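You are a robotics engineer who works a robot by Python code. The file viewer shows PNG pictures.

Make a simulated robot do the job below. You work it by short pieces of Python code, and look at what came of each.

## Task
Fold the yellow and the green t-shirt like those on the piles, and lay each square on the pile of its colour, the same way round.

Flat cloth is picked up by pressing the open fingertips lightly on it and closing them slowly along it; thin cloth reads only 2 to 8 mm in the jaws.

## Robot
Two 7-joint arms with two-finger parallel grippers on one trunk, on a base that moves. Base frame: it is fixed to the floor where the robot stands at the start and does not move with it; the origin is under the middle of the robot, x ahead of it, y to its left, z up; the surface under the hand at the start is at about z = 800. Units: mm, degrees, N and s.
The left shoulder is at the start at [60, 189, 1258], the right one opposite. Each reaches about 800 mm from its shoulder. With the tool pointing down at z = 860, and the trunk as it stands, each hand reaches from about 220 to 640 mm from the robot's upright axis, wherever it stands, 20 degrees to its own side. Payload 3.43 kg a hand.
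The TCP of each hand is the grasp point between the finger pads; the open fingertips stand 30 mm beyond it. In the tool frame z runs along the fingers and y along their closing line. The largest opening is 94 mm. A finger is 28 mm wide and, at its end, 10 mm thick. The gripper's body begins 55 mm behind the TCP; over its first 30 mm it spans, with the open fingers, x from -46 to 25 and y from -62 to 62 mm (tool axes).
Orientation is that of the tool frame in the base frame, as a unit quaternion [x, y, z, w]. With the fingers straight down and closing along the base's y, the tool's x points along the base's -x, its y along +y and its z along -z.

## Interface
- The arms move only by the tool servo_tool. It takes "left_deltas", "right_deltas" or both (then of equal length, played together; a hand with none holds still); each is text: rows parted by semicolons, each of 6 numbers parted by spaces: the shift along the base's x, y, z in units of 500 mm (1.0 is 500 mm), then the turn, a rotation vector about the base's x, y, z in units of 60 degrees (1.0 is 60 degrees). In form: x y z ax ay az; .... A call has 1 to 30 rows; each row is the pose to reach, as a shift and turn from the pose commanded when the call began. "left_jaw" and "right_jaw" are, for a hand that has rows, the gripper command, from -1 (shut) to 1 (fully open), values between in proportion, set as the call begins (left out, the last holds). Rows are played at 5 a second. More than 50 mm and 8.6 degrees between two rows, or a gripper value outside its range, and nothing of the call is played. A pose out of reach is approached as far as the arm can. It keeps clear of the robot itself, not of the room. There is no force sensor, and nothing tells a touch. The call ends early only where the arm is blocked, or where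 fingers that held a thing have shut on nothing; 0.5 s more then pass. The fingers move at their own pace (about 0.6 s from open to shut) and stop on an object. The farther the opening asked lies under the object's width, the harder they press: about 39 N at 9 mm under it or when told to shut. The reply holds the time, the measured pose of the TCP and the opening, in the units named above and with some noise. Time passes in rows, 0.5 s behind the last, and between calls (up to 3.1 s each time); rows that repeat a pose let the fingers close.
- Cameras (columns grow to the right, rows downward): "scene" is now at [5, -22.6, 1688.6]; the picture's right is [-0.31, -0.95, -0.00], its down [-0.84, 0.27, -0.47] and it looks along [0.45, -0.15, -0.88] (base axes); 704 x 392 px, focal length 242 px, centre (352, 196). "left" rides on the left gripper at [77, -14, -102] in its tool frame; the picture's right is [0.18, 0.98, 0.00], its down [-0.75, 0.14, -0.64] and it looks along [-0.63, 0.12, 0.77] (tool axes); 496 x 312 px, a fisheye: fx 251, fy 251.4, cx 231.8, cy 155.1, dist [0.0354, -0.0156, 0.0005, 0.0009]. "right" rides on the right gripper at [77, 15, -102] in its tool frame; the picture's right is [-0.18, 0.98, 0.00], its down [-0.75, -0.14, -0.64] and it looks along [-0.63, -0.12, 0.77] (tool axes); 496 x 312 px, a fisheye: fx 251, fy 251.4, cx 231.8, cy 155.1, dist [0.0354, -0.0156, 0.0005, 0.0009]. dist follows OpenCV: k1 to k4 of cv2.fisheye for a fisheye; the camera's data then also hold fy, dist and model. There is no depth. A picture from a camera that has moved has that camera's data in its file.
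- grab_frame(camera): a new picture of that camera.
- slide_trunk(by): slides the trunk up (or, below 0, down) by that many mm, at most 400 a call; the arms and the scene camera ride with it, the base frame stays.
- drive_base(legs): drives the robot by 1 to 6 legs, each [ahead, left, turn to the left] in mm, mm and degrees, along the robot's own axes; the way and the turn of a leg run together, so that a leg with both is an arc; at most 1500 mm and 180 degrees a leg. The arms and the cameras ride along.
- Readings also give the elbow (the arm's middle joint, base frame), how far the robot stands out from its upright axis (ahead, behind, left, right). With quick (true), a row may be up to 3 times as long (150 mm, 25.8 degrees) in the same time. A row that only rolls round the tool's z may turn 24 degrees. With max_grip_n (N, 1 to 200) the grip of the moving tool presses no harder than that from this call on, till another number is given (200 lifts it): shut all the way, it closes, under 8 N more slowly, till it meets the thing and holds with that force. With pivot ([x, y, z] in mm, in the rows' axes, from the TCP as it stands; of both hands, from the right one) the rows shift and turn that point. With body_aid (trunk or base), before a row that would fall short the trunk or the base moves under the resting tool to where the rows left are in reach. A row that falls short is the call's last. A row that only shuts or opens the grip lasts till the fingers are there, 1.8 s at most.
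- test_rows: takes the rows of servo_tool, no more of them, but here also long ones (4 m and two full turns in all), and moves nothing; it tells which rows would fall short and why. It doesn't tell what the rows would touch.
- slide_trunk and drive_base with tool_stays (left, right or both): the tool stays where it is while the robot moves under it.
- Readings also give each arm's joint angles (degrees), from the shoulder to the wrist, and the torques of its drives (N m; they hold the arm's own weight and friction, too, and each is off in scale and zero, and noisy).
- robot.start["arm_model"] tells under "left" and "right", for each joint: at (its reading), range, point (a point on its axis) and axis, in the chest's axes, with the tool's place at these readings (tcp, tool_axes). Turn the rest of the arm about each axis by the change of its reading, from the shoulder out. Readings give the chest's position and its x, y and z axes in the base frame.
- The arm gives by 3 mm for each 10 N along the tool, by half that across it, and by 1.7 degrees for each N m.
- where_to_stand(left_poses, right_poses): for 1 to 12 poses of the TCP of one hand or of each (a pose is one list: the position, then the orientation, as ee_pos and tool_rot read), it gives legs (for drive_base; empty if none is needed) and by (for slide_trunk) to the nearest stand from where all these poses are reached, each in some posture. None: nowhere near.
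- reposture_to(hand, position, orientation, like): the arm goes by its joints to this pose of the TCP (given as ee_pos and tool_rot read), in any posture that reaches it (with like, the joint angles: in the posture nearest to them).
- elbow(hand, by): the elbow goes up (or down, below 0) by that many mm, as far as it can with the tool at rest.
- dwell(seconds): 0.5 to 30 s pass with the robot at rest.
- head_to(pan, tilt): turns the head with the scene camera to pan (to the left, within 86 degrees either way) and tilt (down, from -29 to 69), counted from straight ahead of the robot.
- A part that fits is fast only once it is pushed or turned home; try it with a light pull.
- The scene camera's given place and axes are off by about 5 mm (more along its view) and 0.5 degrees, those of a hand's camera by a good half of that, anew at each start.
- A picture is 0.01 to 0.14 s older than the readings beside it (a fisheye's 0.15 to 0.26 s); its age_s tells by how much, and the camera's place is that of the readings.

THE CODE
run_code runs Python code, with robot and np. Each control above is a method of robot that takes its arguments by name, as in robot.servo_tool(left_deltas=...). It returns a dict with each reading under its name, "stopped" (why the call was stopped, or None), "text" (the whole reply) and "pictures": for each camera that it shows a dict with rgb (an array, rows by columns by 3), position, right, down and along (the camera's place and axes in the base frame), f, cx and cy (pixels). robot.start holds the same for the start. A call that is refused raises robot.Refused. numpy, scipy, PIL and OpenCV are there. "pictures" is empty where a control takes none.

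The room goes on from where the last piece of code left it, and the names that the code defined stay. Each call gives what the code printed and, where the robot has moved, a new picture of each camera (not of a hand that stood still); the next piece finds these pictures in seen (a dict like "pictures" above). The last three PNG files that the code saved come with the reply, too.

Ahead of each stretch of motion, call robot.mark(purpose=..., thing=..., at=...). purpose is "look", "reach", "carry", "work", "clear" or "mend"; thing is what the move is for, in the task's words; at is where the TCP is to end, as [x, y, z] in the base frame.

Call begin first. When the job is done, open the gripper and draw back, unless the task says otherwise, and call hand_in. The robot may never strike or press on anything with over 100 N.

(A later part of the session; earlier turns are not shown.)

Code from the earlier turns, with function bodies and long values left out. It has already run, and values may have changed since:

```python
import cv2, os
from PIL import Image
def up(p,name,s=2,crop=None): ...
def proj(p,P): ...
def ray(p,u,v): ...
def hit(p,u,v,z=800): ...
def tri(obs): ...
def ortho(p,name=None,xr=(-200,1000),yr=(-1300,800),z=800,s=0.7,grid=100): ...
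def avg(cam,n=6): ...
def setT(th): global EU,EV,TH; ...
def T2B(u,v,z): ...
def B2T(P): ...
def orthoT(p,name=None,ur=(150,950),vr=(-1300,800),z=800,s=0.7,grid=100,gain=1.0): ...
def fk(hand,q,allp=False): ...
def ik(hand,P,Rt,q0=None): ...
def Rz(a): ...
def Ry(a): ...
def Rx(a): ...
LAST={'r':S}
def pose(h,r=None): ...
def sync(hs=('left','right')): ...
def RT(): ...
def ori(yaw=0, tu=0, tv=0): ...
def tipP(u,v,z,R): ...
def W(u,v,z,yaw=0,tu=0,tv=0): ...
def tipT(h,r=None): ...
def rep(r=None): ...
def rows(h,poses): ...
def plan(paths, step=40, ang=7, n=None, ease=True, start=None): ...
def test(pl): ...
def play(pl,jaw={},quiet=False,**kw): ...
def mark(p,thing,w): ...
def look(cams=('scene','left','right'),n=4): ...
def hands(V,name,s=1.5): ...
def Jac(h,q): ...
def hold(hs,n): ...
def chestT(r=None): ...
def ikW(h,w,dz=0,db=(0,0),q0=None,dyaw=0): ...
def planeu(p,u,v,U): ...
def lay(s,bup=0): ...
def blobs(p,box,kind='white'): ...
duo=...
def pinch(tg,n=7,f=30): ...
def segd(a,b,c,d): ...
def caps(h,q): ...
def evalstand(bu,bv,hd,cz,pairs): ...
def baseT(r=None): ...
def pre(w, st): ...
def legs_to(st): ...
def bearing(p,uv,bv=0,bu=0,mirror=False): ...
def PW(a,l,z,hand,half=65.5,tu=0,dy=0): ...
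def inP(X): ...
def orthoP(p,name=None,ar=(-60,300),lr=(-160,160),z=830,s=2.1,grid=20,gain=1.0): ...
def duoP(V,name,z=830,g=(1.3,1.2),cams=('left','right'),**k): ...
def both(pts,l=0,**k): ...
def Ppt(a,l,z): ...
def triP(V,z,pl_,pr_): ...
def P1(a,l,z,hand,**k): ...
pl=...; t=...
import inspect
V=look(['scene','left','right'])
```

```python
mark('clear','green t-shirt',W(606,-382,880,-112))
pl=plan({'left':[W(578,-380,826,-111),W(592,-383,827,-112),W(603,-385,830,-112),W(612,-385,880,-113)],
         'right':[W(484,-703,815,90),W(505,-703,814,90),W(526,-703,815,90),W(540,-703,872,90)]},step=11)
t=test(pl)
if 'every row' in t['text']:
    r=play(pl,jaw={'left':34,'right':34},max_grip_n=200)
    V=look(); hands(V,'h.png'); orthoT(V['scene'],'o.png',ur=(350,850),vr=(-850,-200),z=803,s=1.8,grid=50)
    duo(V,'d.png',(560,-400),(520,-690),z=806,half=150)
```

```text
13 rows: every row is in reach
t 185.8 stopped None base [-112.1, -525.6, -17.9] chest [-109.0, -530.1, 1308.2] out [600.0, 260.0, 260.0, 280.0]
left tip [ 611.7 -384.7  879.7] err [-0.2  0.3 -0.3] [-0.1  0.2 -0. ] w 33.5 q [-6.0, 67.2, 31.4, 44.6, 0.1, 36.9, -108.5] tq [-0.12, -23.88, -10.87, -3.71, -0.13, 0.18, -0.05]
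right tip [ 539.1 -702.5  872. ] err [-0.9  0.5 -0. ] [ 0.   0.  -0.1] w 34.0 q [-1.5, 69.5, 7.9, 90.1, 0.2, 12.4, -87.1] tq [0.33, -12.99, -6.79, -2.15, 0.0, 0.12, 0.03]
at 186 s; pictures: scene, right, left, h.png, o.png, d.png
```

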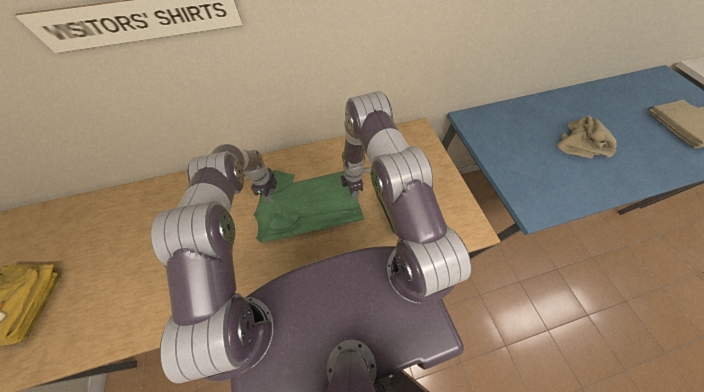

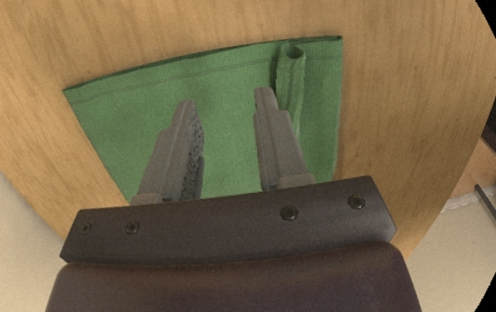

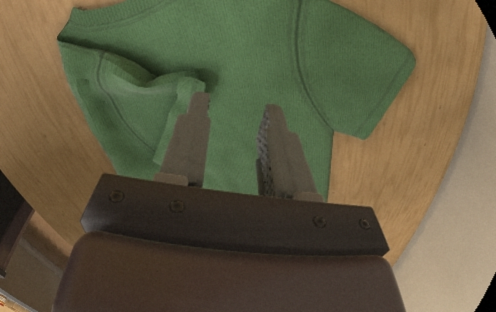

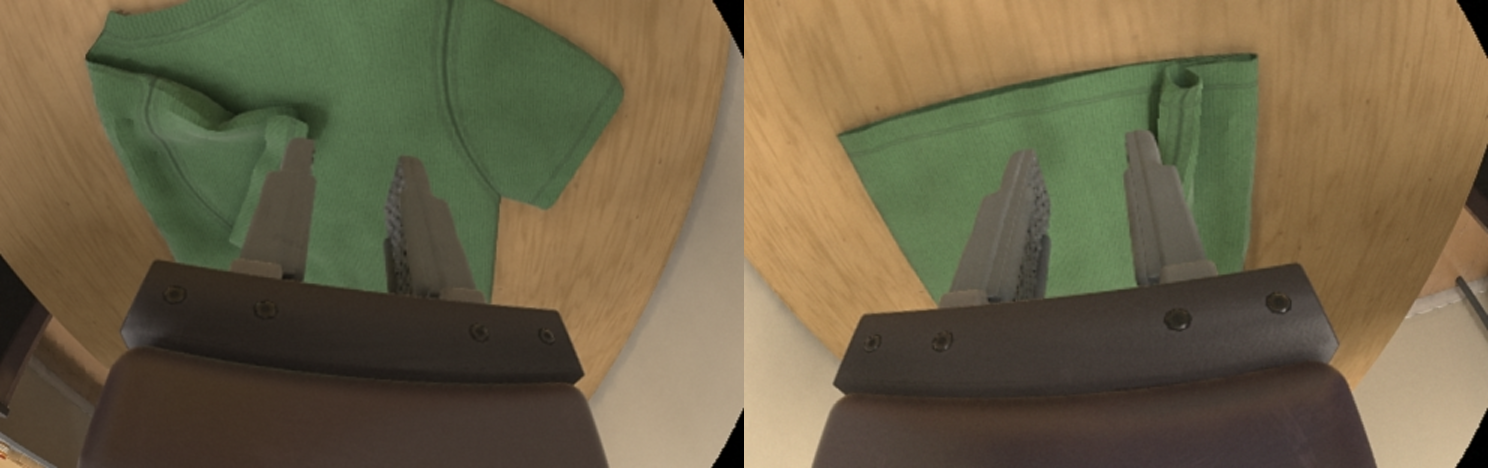

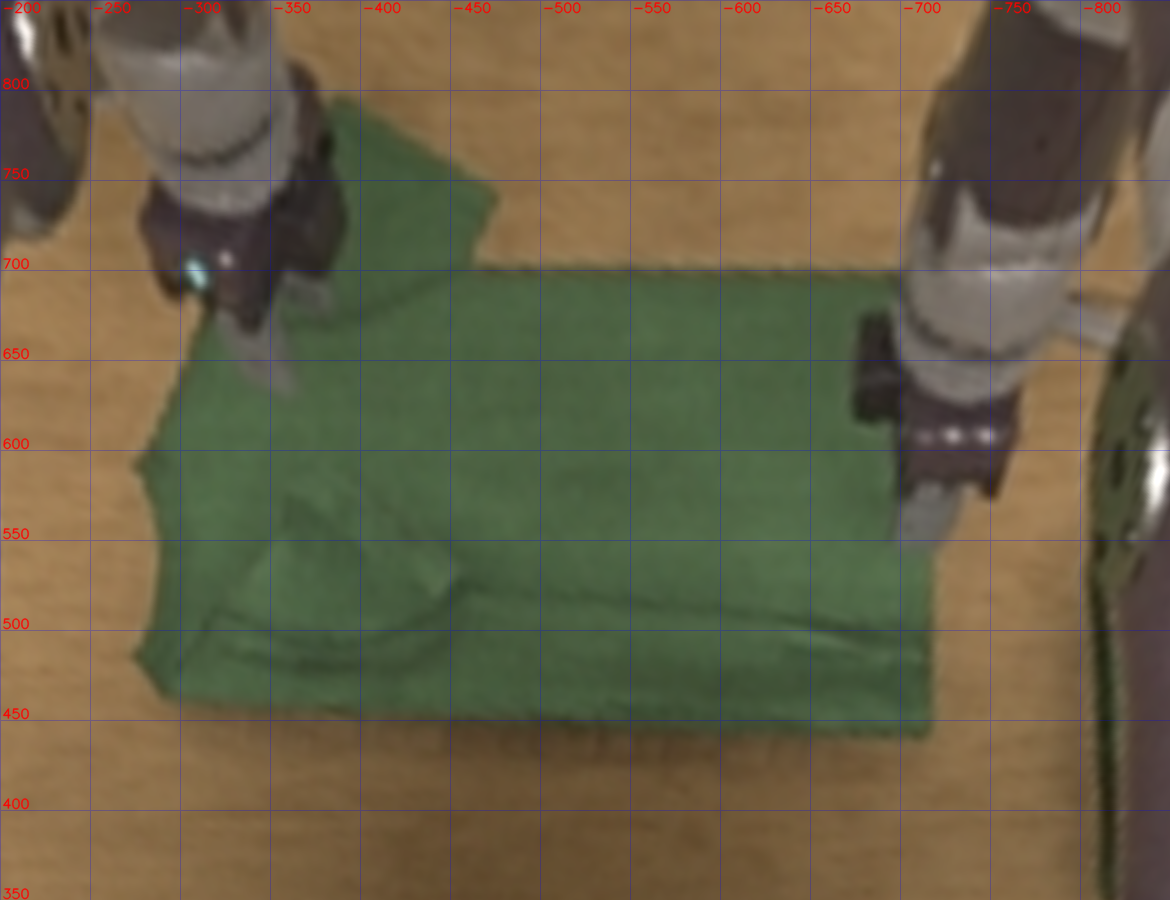

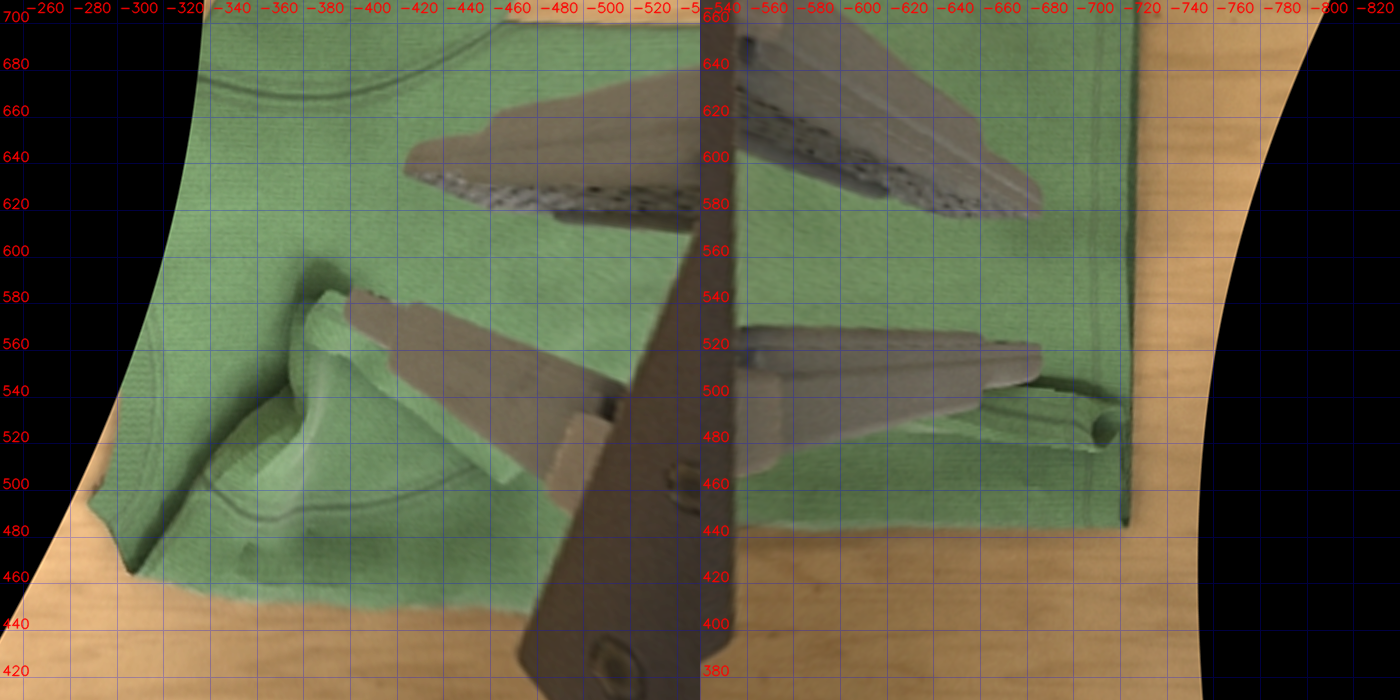

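```python
V=look(n=6)
a=cv2.resize(V['left']['rgb'][0:200,40:260],None,fx=3.6,fy=3.6,interpolation=cv2.INTER_CUBIC)
b=cv2.resize(V['right']['rgb'][0:200,200:380],None,fx=3.6,fy=3.6,interpolation=cv2.INTER_CUBIC)
Image.fromarray(np.clip(np.hstack([a*1.5,b*1.2]),0,255).astype(np.uint8)).save('z.png')
im=orthoT(V['scene'],None,ur=(420,680),vr=(-760,-250),z=808,s=2.7,grid=0)
g=im.astype(float); g=np.clip((g-40)*3,0,255).astype(np.uint8); Image.fromarray(g).save('o.png')
```

```text
at 186 s; pictures: z.png, o.png
```

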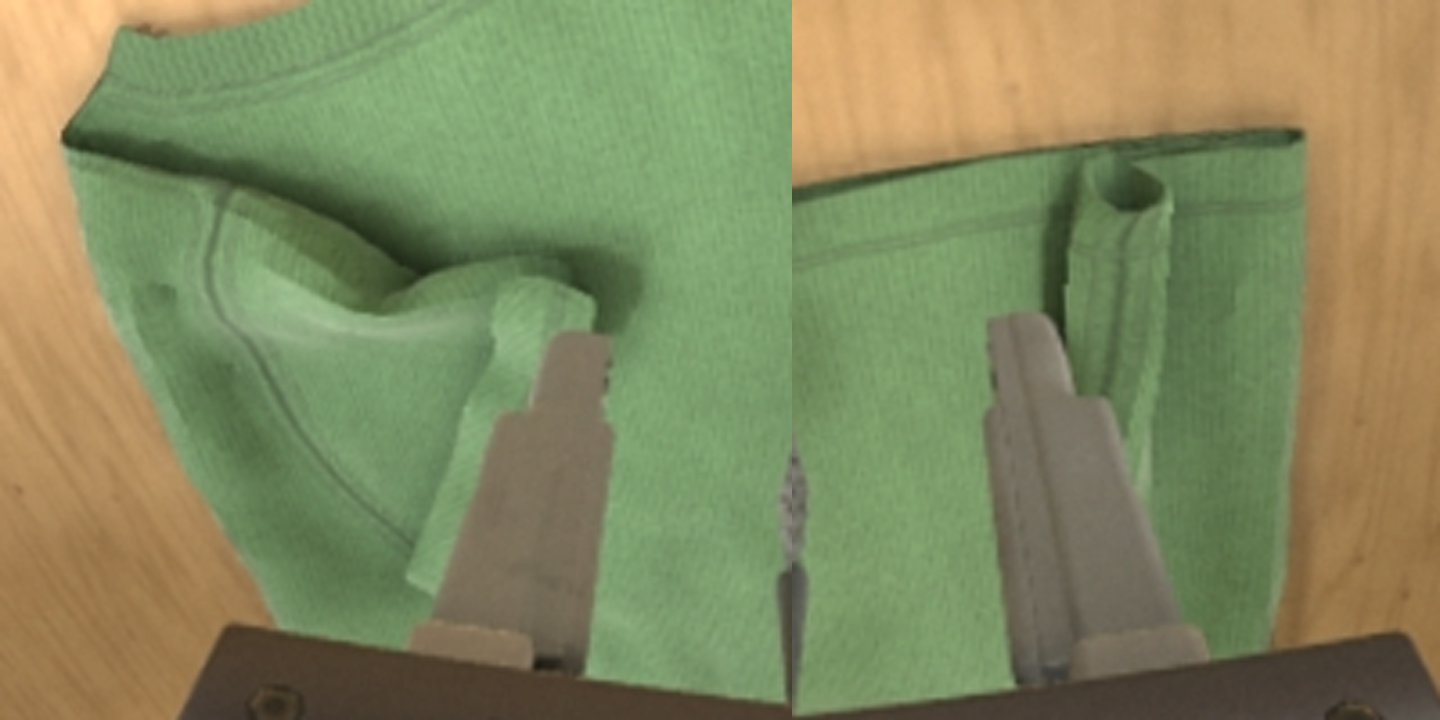

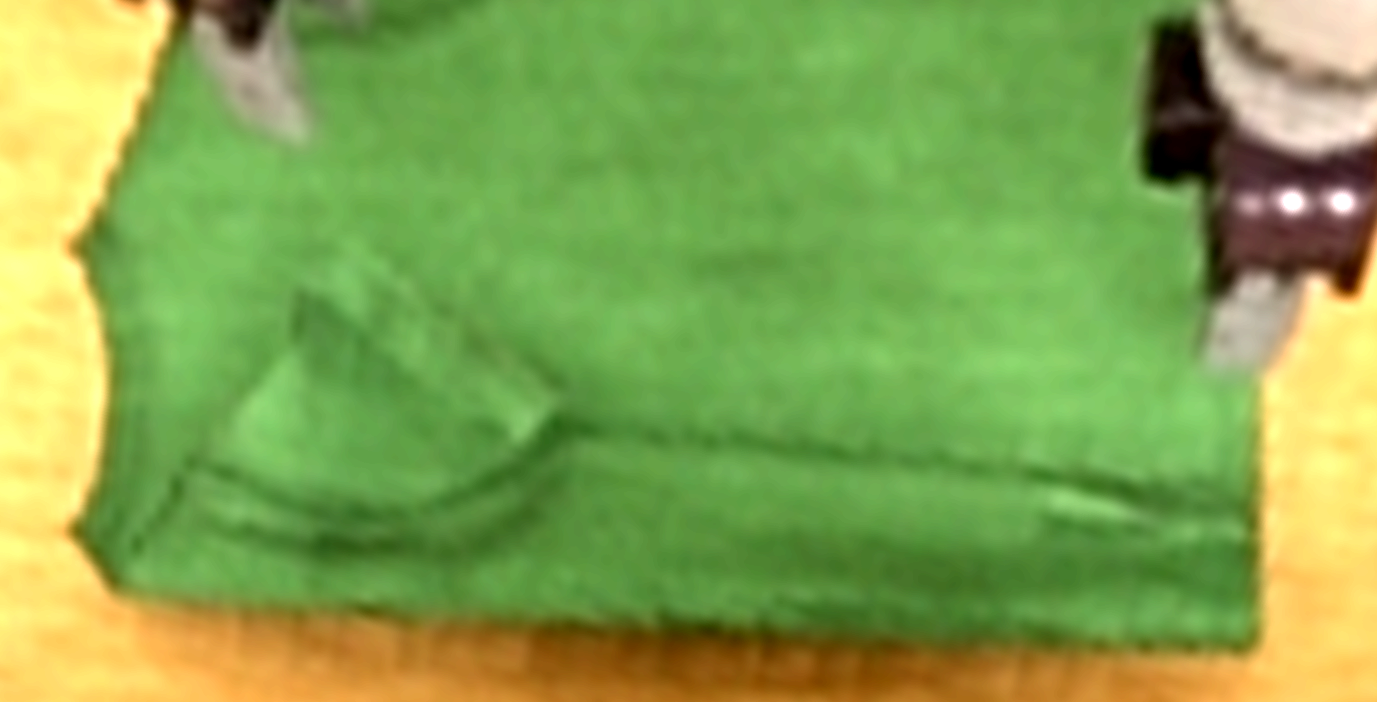

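```python
mark('work','green t-shirt',W(625,-415,812,-113))
pl=plan({'left':[W(560,-380,862,-113),W(515,-378,832,-113),W(520,-382,812,-113),W(560,-394,810,-113),W(600,-407,810,-113),W(622,-414,812,-113),W(640,-412,875,-115)],
         'right':[W(495,-700,858,90),W(460,-698,830,90),W(463,-698,809,90),W(488,-698,807.5,90),W(515,-698,807.5,90),W(533,-698,809,90),W(552,-700,872,90)]},step=20)
t=test(pl)
if 'every row' in t['text']:
    r=play(pl,jaw={'left':0,'right':0})
    V=look(); hands(V,'h.png'); orthoT(V['scene'],'o.png',ur=(350,850),vr=(-850,-200),z=803,s=1.8,grid=50)
    duo(V,'d.png',(560,-400),(520,-690),z=806,half=150)
```

```text
17 rows: every row is in reach
t 189.6 stopped None base [-112.1, -525.6, -17.9] chest [-109.2, -530.1, 1308.2] out [630.0, 260.0, 260.0, 280.0]
left tip [ 639.4 -412.1  874.5] err [-0.5 -0.1 -0.5] [-0.1  0.2 -0. ] w 0.0 q [-8.8, 77.6, 22.0, 36.4, 0.1, 44.1, -107.9] tq [-0.31, -24.22, -11.48, -4.61, -0.15, 0.16, 0.0]
right tip [ 550.8 -699.   871.2] err [-1.2  1.  -0.8] [ 0.1  0.1 -0.1] w 0.0 q [-1.9, 70.1, 8.5, 86.2, 0.2, 15.1, -86.7] tq [0.36, -13.22, -7.14, -2.4, -0.02, 0.13, 0.02]
at 190 s; pictures: scene, right, left, h.png, o.png, d.png
```

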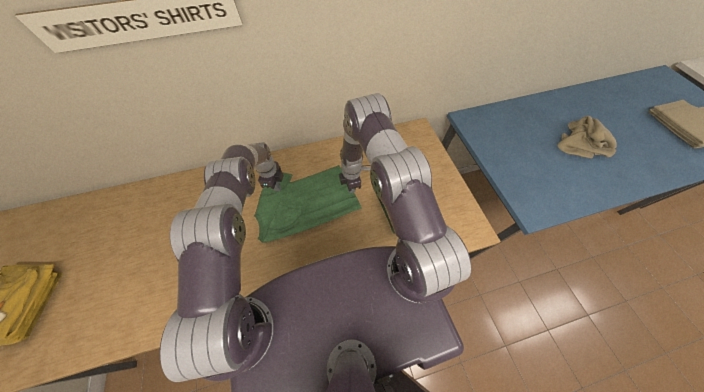

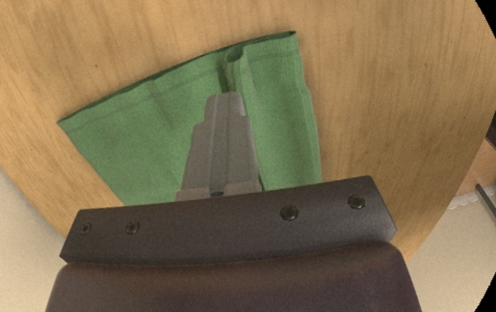

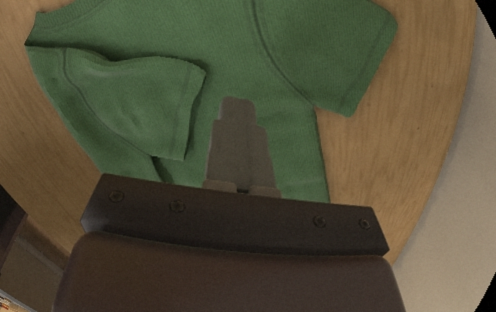

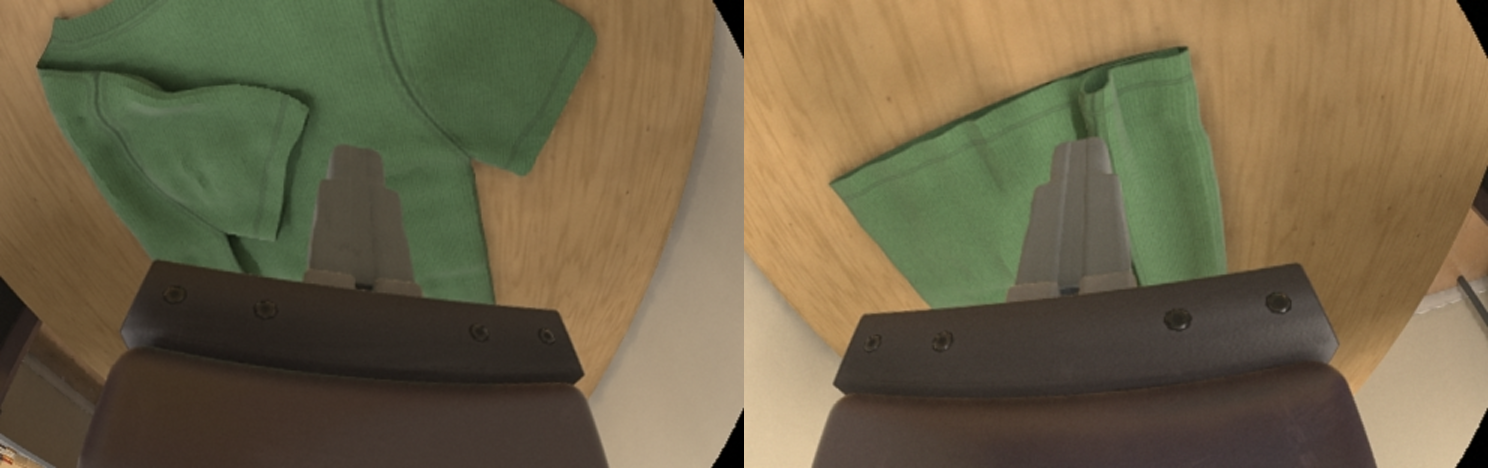

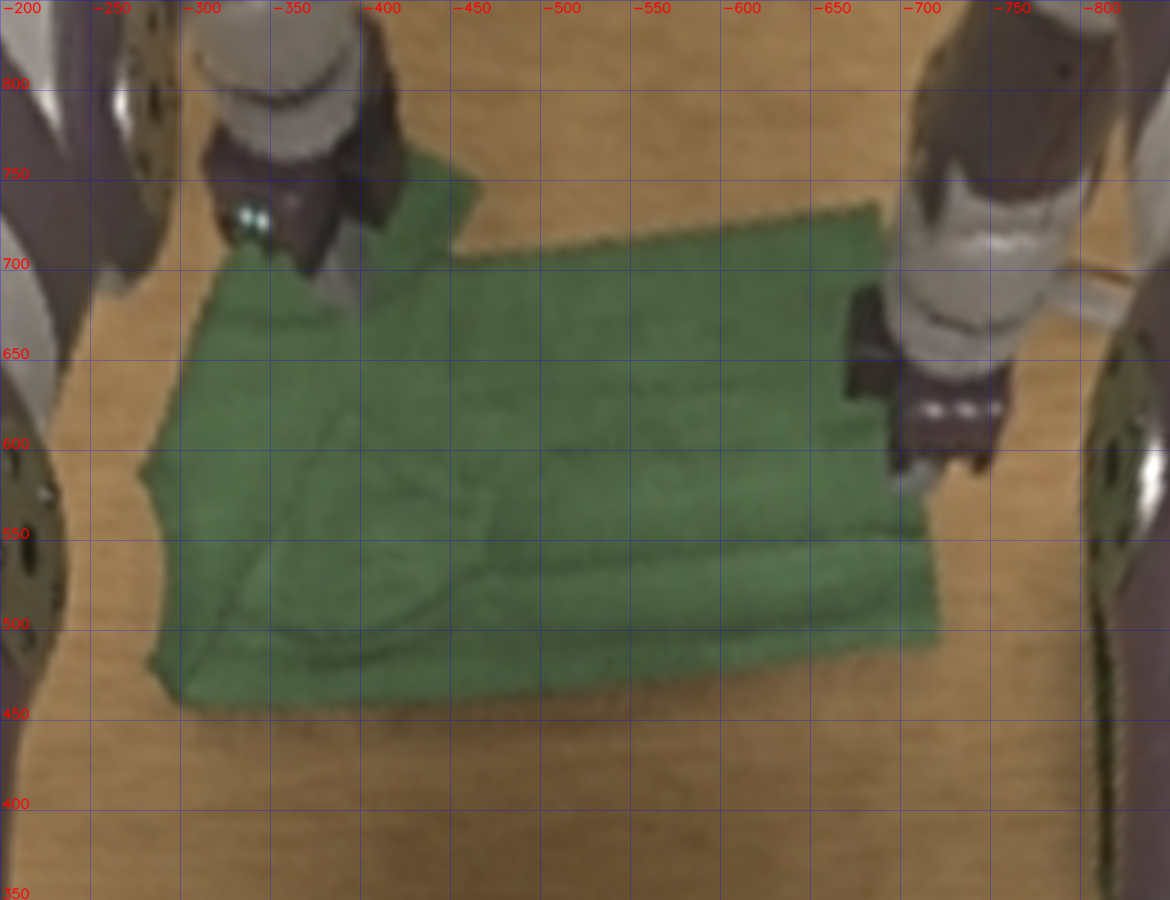

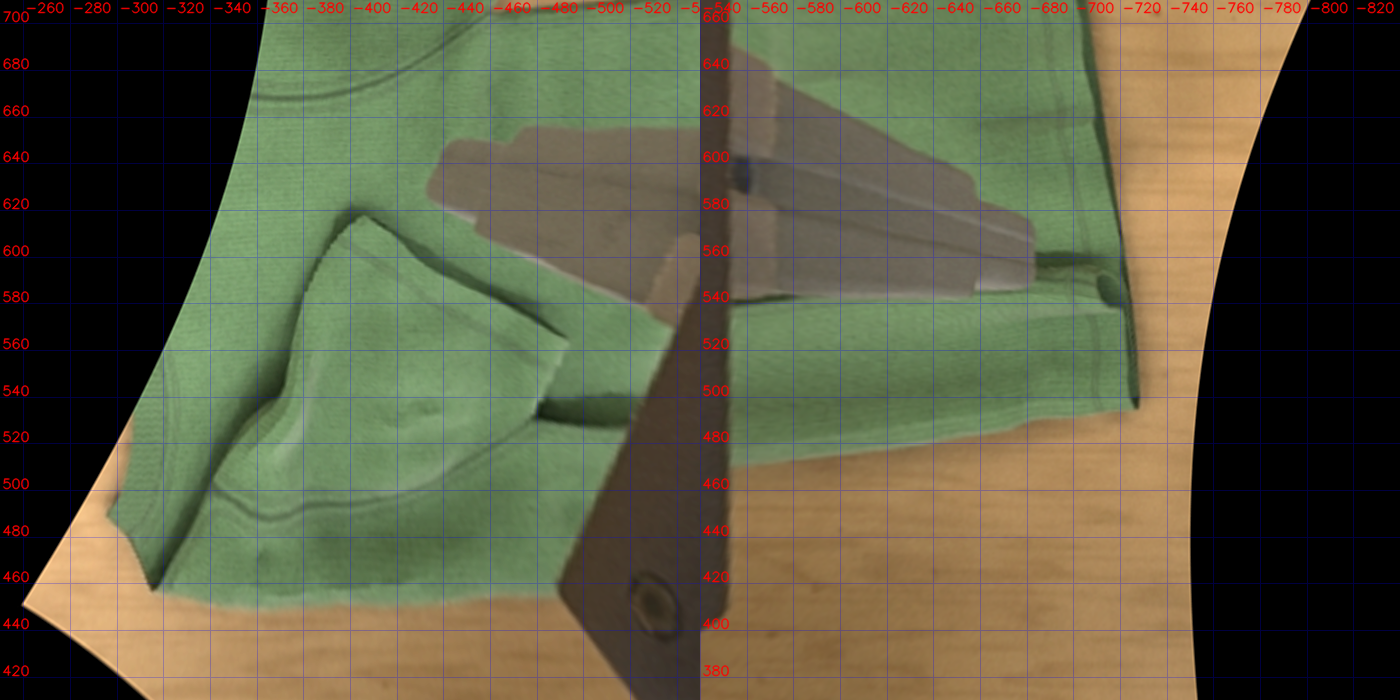

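```python
duo(V,'d.png',(720,-400),(660,-680),z=803,half=130)
print(baseT())
for nm,c,px in (('cuffTop','left',(398,22)),('cuffLow','left',(350,116)),('armpit','left',(314,108)),('hemFar','right',(58,122)),('hemNear','right',(296,32))):
    print(nm,np.round(B2T(hit(V[c],*px,803)),1))
```

```text
(np.float64(66.98771842217774), np.float64(-533.2301712962153), np.float64(1.3000000000000007))
cuffTop [ 793.1 -391.3  803. ]
cuffLow [ 743.2 -481.4  803. ]
armpit [ 706.  -464.6  803. ]
hemFar [ 744.  -691.9  803. ]
hemNear [ 493.7 -725.8  803. ]
at 190 s; pictures: d.png
```

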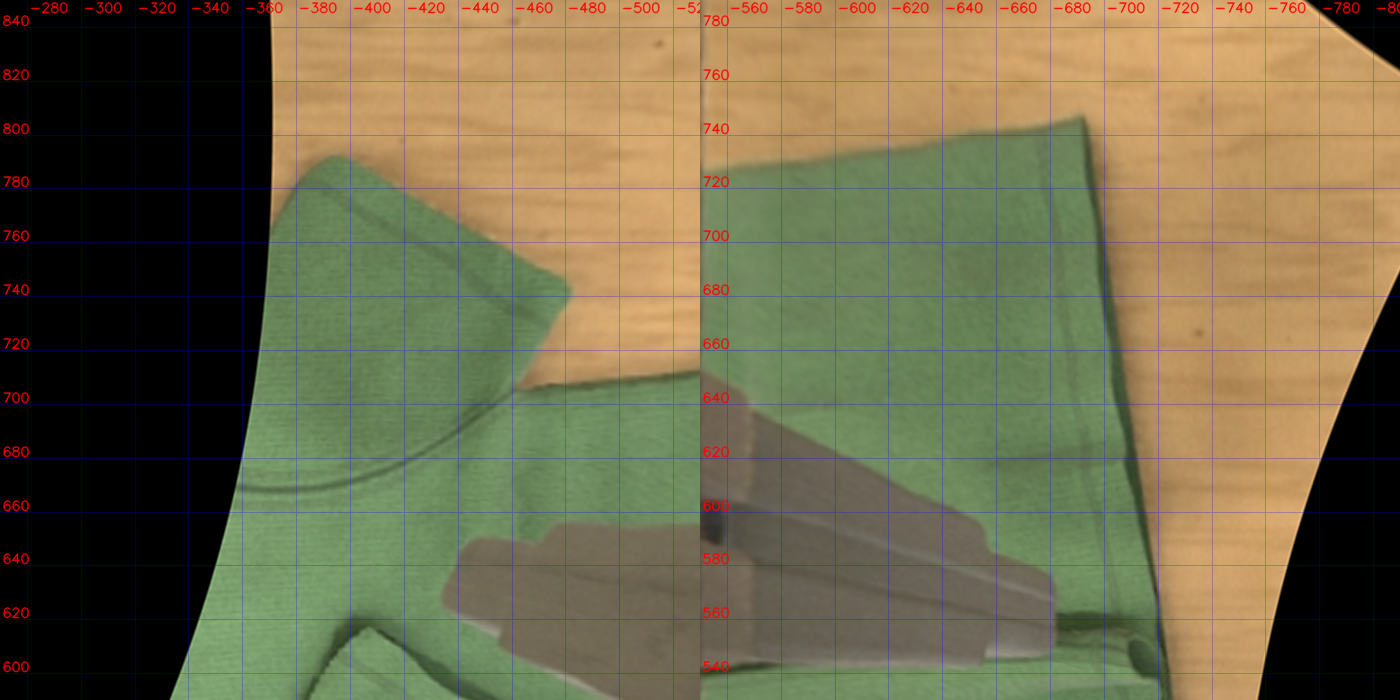

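```python
gl=(765.5,-396); gr=(719,-678.5)
mark('reach','green t-shirt',W(*gl,800,-119))
r=robot.drive_base(legs=[[135,0,0]]); LAST['r']=r; sync(); rep(); print(baseT())
pl=plan({'left':[W(*gl,835,-119)],'right':[W(*gr,835,98)]},step=16)
t=test(pl)
if 'every row' in t['text']:
    r=play(pl,jaw={'left':36,'right':36})
    V=look(); duo(V,'d.png',(750,-400),(700,-680),z=803,half=100); orthoT(V['scene'],'o.png',ur=(350,850),vr=(-850,-200),z=803,s=1.8,grid=50)
```

```text
t 190.8 stopped None base [16.1, -572.5, -17.7] chest [26.1, -573.5, 1308.3] out [630.0, 250.0, 260.0, 280.0]
left tip [ 778.2 -409.5  873.1] err [0. 0. 0.] [0. 0. 0.] w 0.0 q [-8.8, 76.7, 22.6, 37.1, 0.1, 43.6, -107.8] tq [-0.6, -25.11, -10.64, -3.92, -0.11, 0.02, 0.0]
right tip [ 688.1 -696.8  870.2] err [0. 0. 0.] [0. 0. 0.] w 0.0 q [-1.8, 69.5, 8.8, 87.0, 0.2, 14.4, -86.8] tq [0.4, -13.92, -6.5, -1.52, -0.03, 0.08, 0.05]
(np.float64(203.48061481866236), np.float64(-535.3607189484668), np.float64(1.5))
5 rows: every row is in reach
t 192.3 stopped None base [16.5, -572.6, -17.7] chest [20.4, -571.6, 1308.1] out [620.0, 250.0, 260.0, 260.0]
left tip [ 763.4 -396.   836.7] err [-2.3 -0.1  1.7] [ 0.2 -0.3  0.4] w 35.9 q [-7.6, 81.7, 22.9, 35.1, -0.4, 39.8, -112.1] tq [-0.5, -24.32, -11.03, -4.42, -0.21, 0.1, 0.01]
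right tip [ 717.5 -678.1  835.8] err [-1.5  0.4  0.8] [ 0.2  0.  -0.1] w 35.9 q [-3.9, 80.6, 5.1, 73.0, 0.5, 21.3, -93.1] tq [0.88, -14.22, -7.72, -3.06, 0.07, 0.11, -0.01]
at 192 s; pictures: scene, right, left, d.png, o.png
```

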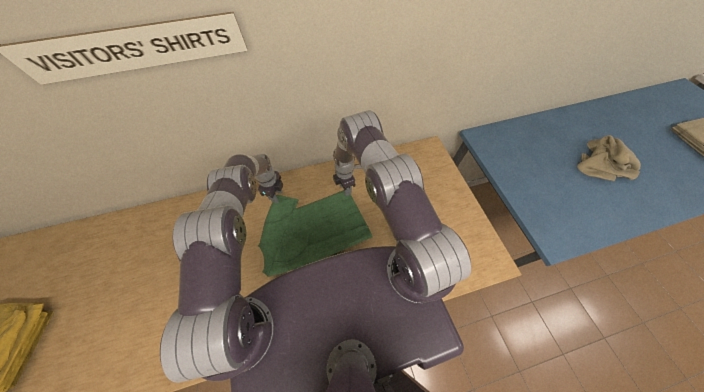

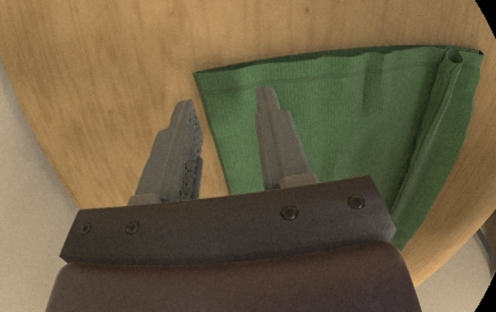

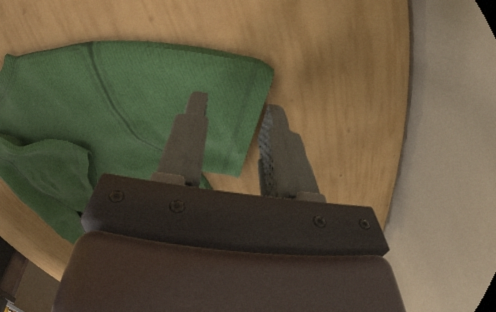

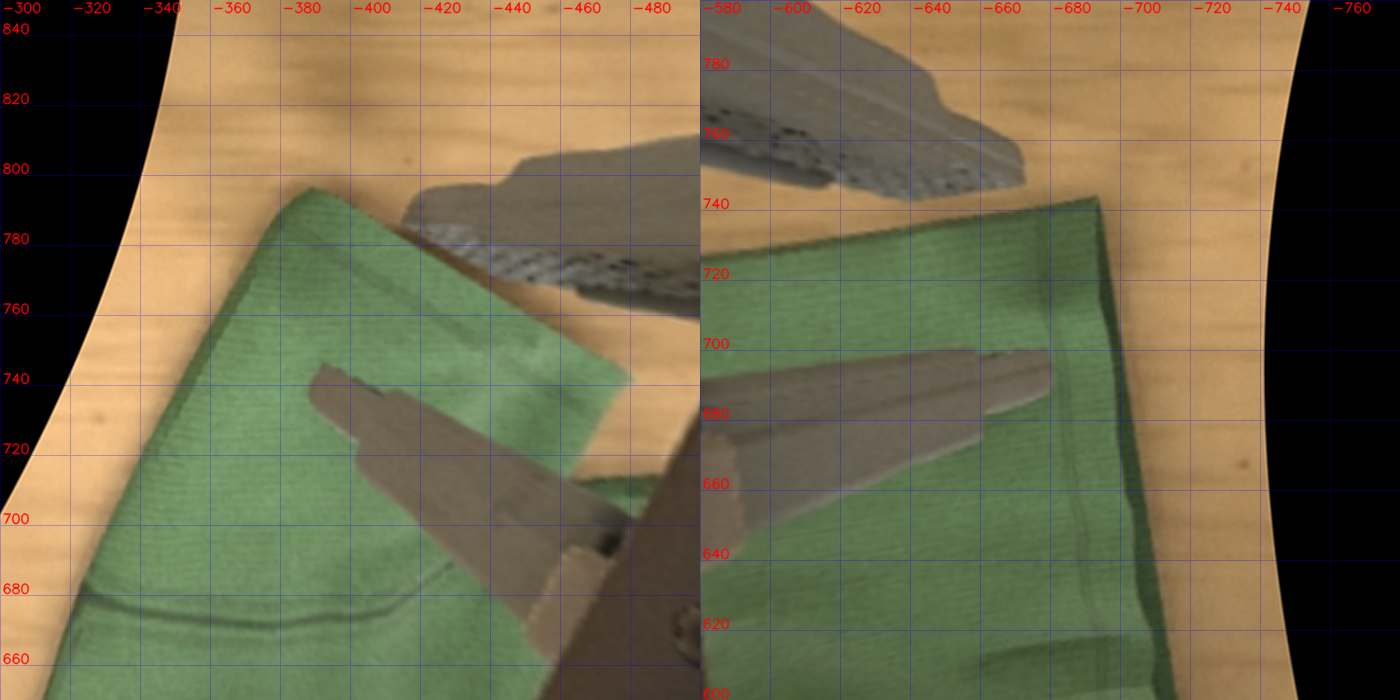

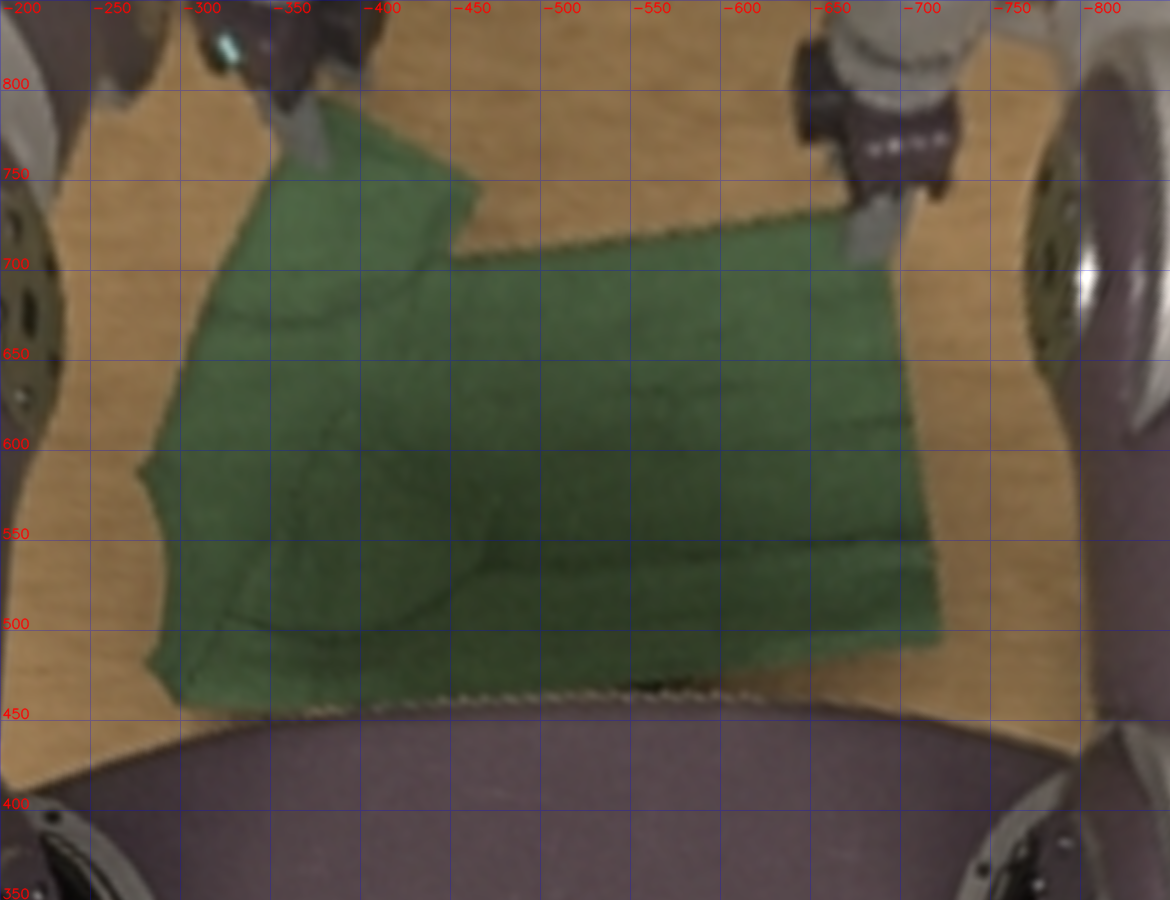

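```python
sync()
gl=(767,-394.5); gr=(720,-679)
r=pinch({'left':W(*gl,798,-119),'right':W(*gr,799.5,98)})
V=look(); hands(V,'h.png'); orthoT(V['scene'],'o.png',ur=(400,850),vr=(-800,-220),z=803,s=2.0,grid=50,gain=1.3)
duo(V,'d.png',(700,-400),(660,-680),z=803,half=150)
```

```text
t 193.4 stopped None base [16.5, -572.6, -17.7] chest [19.3, -570.7, 1308.6] out [620.0, 250.0, 260.0, 260.0]
left tip [ 766.9 -394.4  800.3] err [-0.2  0.2  2.3] [-0.3 -0.1 -0.2] w 35.9 q [-7.1, 95.4, 14.6, 26.1, 0.4, 43.6, -113.7] tq [-0.34, -20.35, -8.71, -3.54, -0.23, 0.17, -0.01]
right tip [ 720.3 -678.9  803.2] err [0.2 0.3 3.7] [-0.4 -0.3 -0.1] w 35.9 q [-4.0, 87.6, 4.1, 65.9, -1.1, 22.1, -91.4] tq [0.87, -10.98, -5.38, -1.68, -0.08, 0.2, 0.0]
t 195.9 stopped None base [16.5, -572.6, -17.7] chest [19.5, -570.7, 1308.3] out [620.0, 250.0, 260.0, 260.0]
left tip [ 767.4 -394.5  800.4] err [0.3 0.2 2.4] [-0.4 -0.3 -0.2] w 4.1 q [-7.1, 95.1, 14.8, 26.3, 0.4, 43.4, -113.8] tq [-0.46, -20.75, -8.43, -3.18, -0.05, 0.14, 0.0]
right tip [ 720.3 -679.   803.3] err [0.3 0.1 3.8] [-0.3  0.   0.3] w 3.2 q [-4.0, 87.6, 4.1, 65.8, -0.9, 22.5, -92.1] tq [1.01, -11.67, -5.6, -2.19, -0.08, -0.15, 0.01]
at 196 s; pictures: scene, right, left, h.png, o.png, d.png
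```

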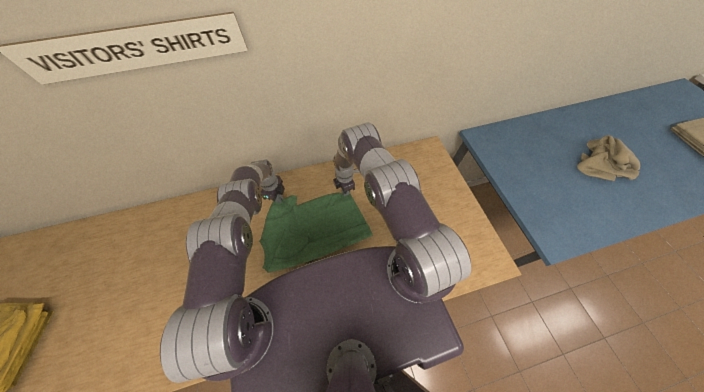

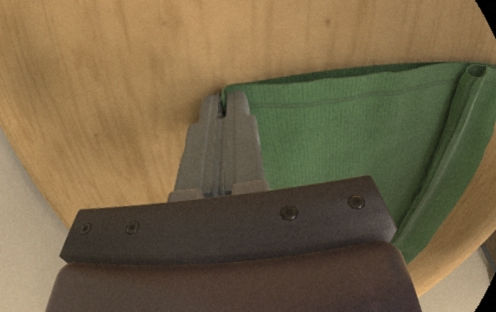

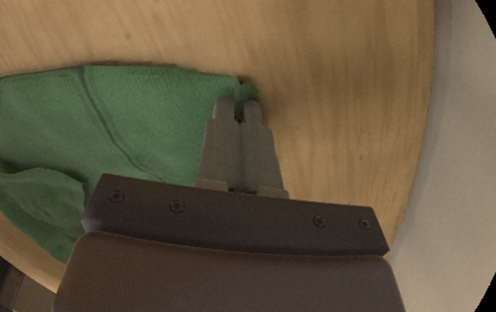

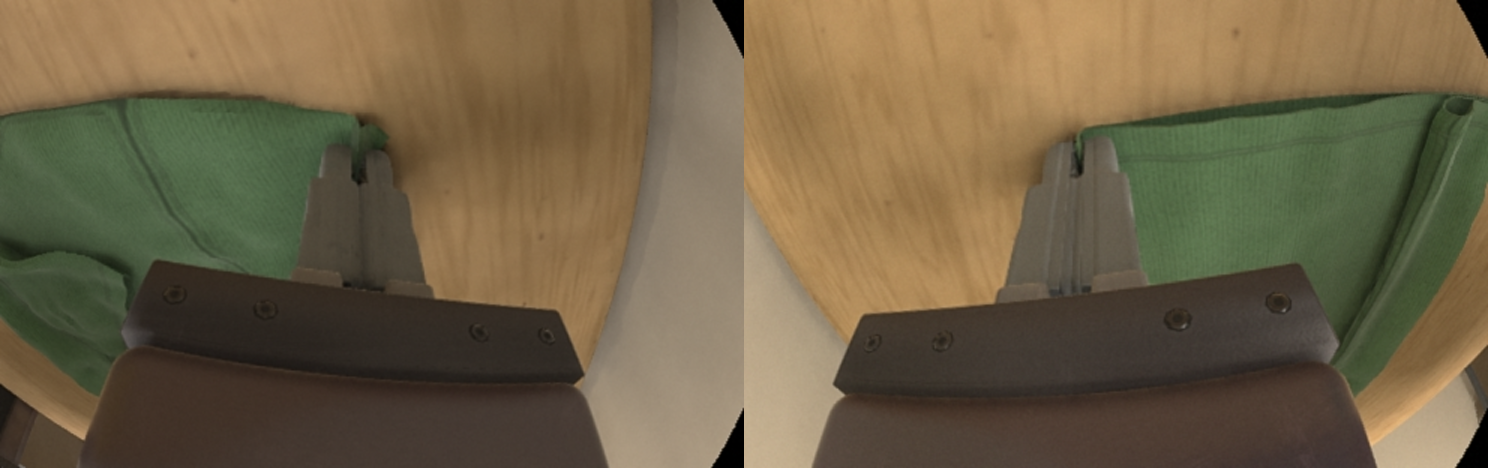

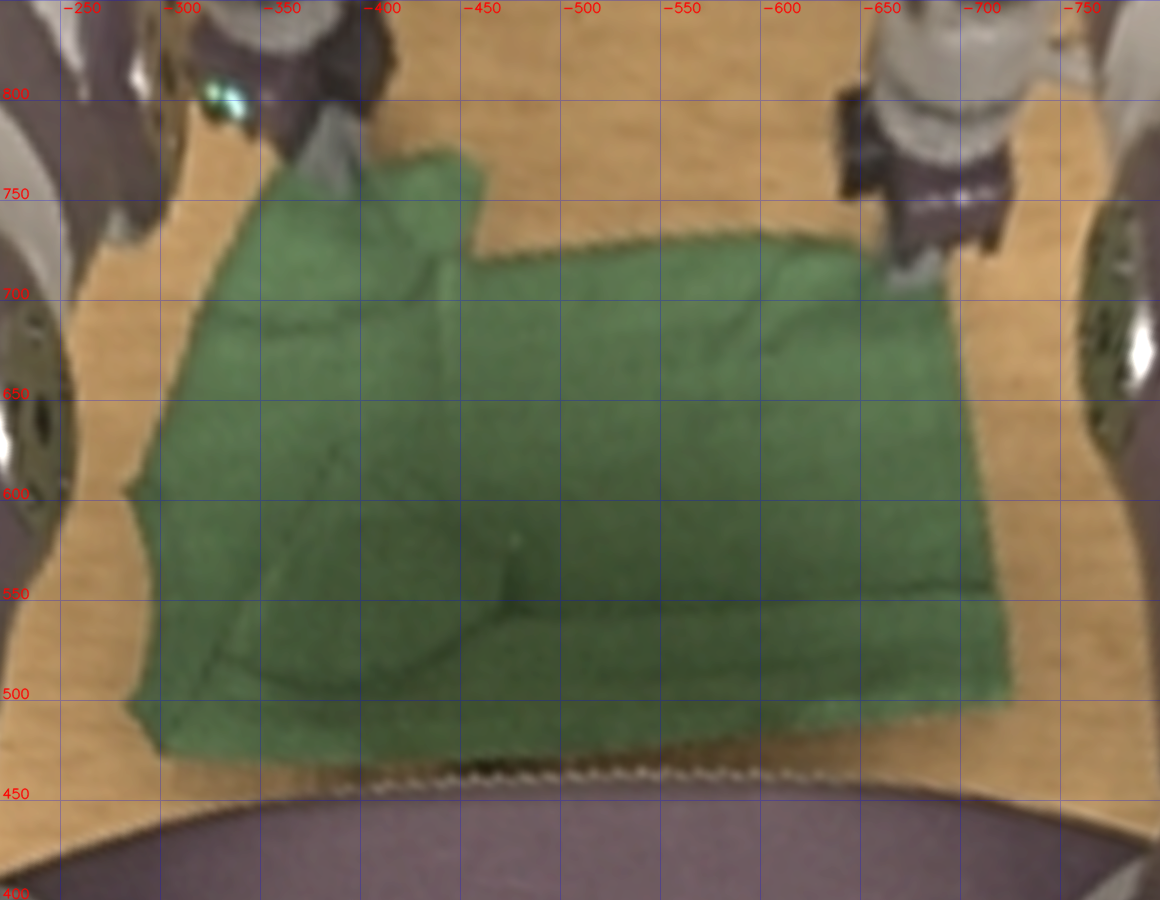

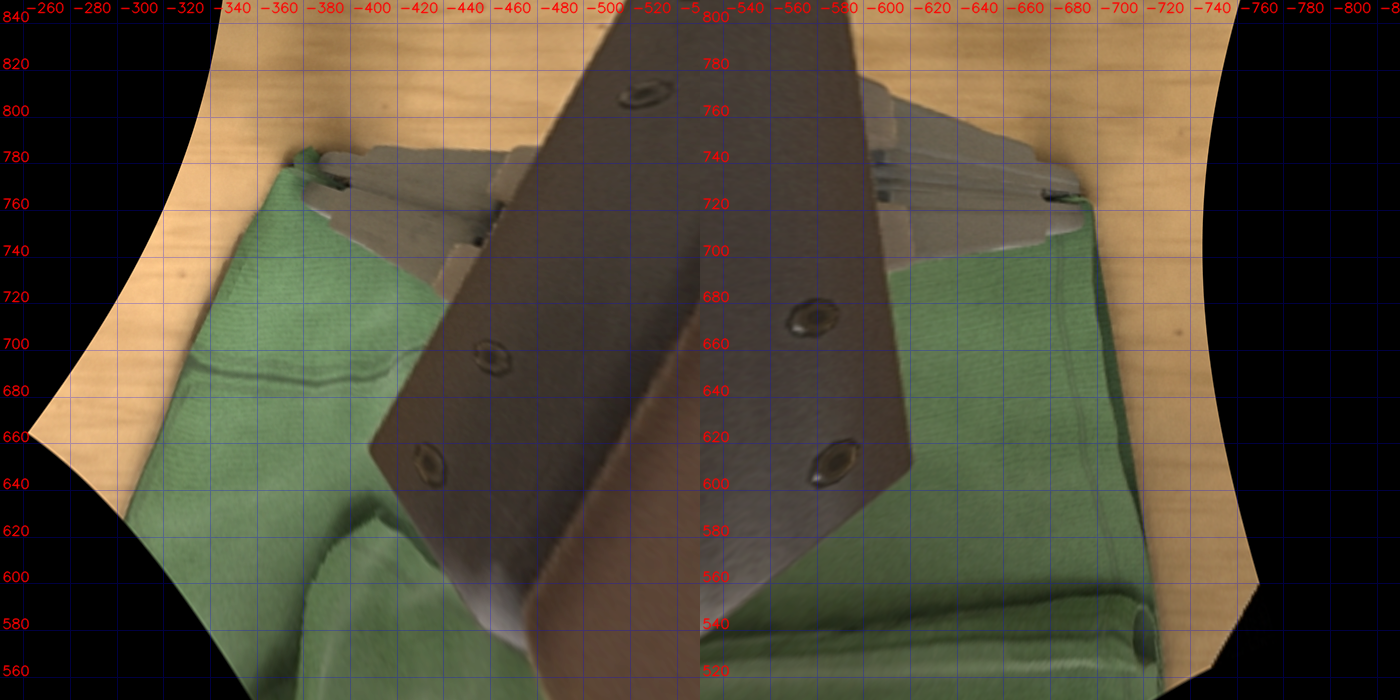

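```python
n5=np.array([np.cos(np.radians(5)),np.sin(np.radians(5))])
def arc(g,R0,R1,H,z1,y0,y1,ths):
    c=np.array(g)-R0*n5; out=[]
    for th in ths:
        f=th/180; R=R0+(R1-R0)*min(1,f*2); p=c+R*np.cos(np.radians(th))*n5
        out.append(W(p[0],p[1],802+H*np.sin(np.radians(th))+(z1-802)*f,y0+(y1-y0)*f))
    return out
ths=[25,55,90,120,150]
AL=lambda t:arc(gl,120,108,88,822,-119,-62,t); AR=lambda t:arc(gr,48,38,27,815,98,93,t)
mark('work','green t-shirt',AL([180])[0])
pl=plan({'left':AL(ths),'right':AR(ths)},step=24)
t=test(pl)
if 'every row' in t['text']:
    r=play(pl)
    V=look(); hands(V,'h.png'); orthoT(V['scene'],'o.png',ur=(400,850),vr=(-800,-220),z=803,s=2.0,grid=50,gain=1.3)
    duo(V,'d.png',(600,-400),(620,-680),z=804,half=150)
```

```text
13 rows: every row is in reach
t 198.9 stopped None base [16.5, -572.6, -17.7] chest [19.8, -571.5, 1308.0] out [480.0, 250.0, 270.0, 270.0]
left tip [ 553.8 -412.5  863.4] err [-0.4  0.6  0.7] [ 0.1  0.1 -0.4] w 4.1 q [-14.8, 41.3, 57.8, 78.8, 0.9, 2.0, -59.5] tq [-0.36, -16.86, -7.61, -1.49, 0.11, 0.18, 0.0]
right tip [ 638.9 -686.6  826.8] err [-0.6 -0.4  0.5] [-0.3 -0.3  0.2] w 3.2 q [-4.1, 72.2, 15.2, 87.8, -5.0, 4.5, -83.6] tq [0.13, -13.28, -5.92, -1.44, 0.01, 0.05, 0.09]
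at 199 s; pictures: scene, right, left, h.png, o.png, d.png
```

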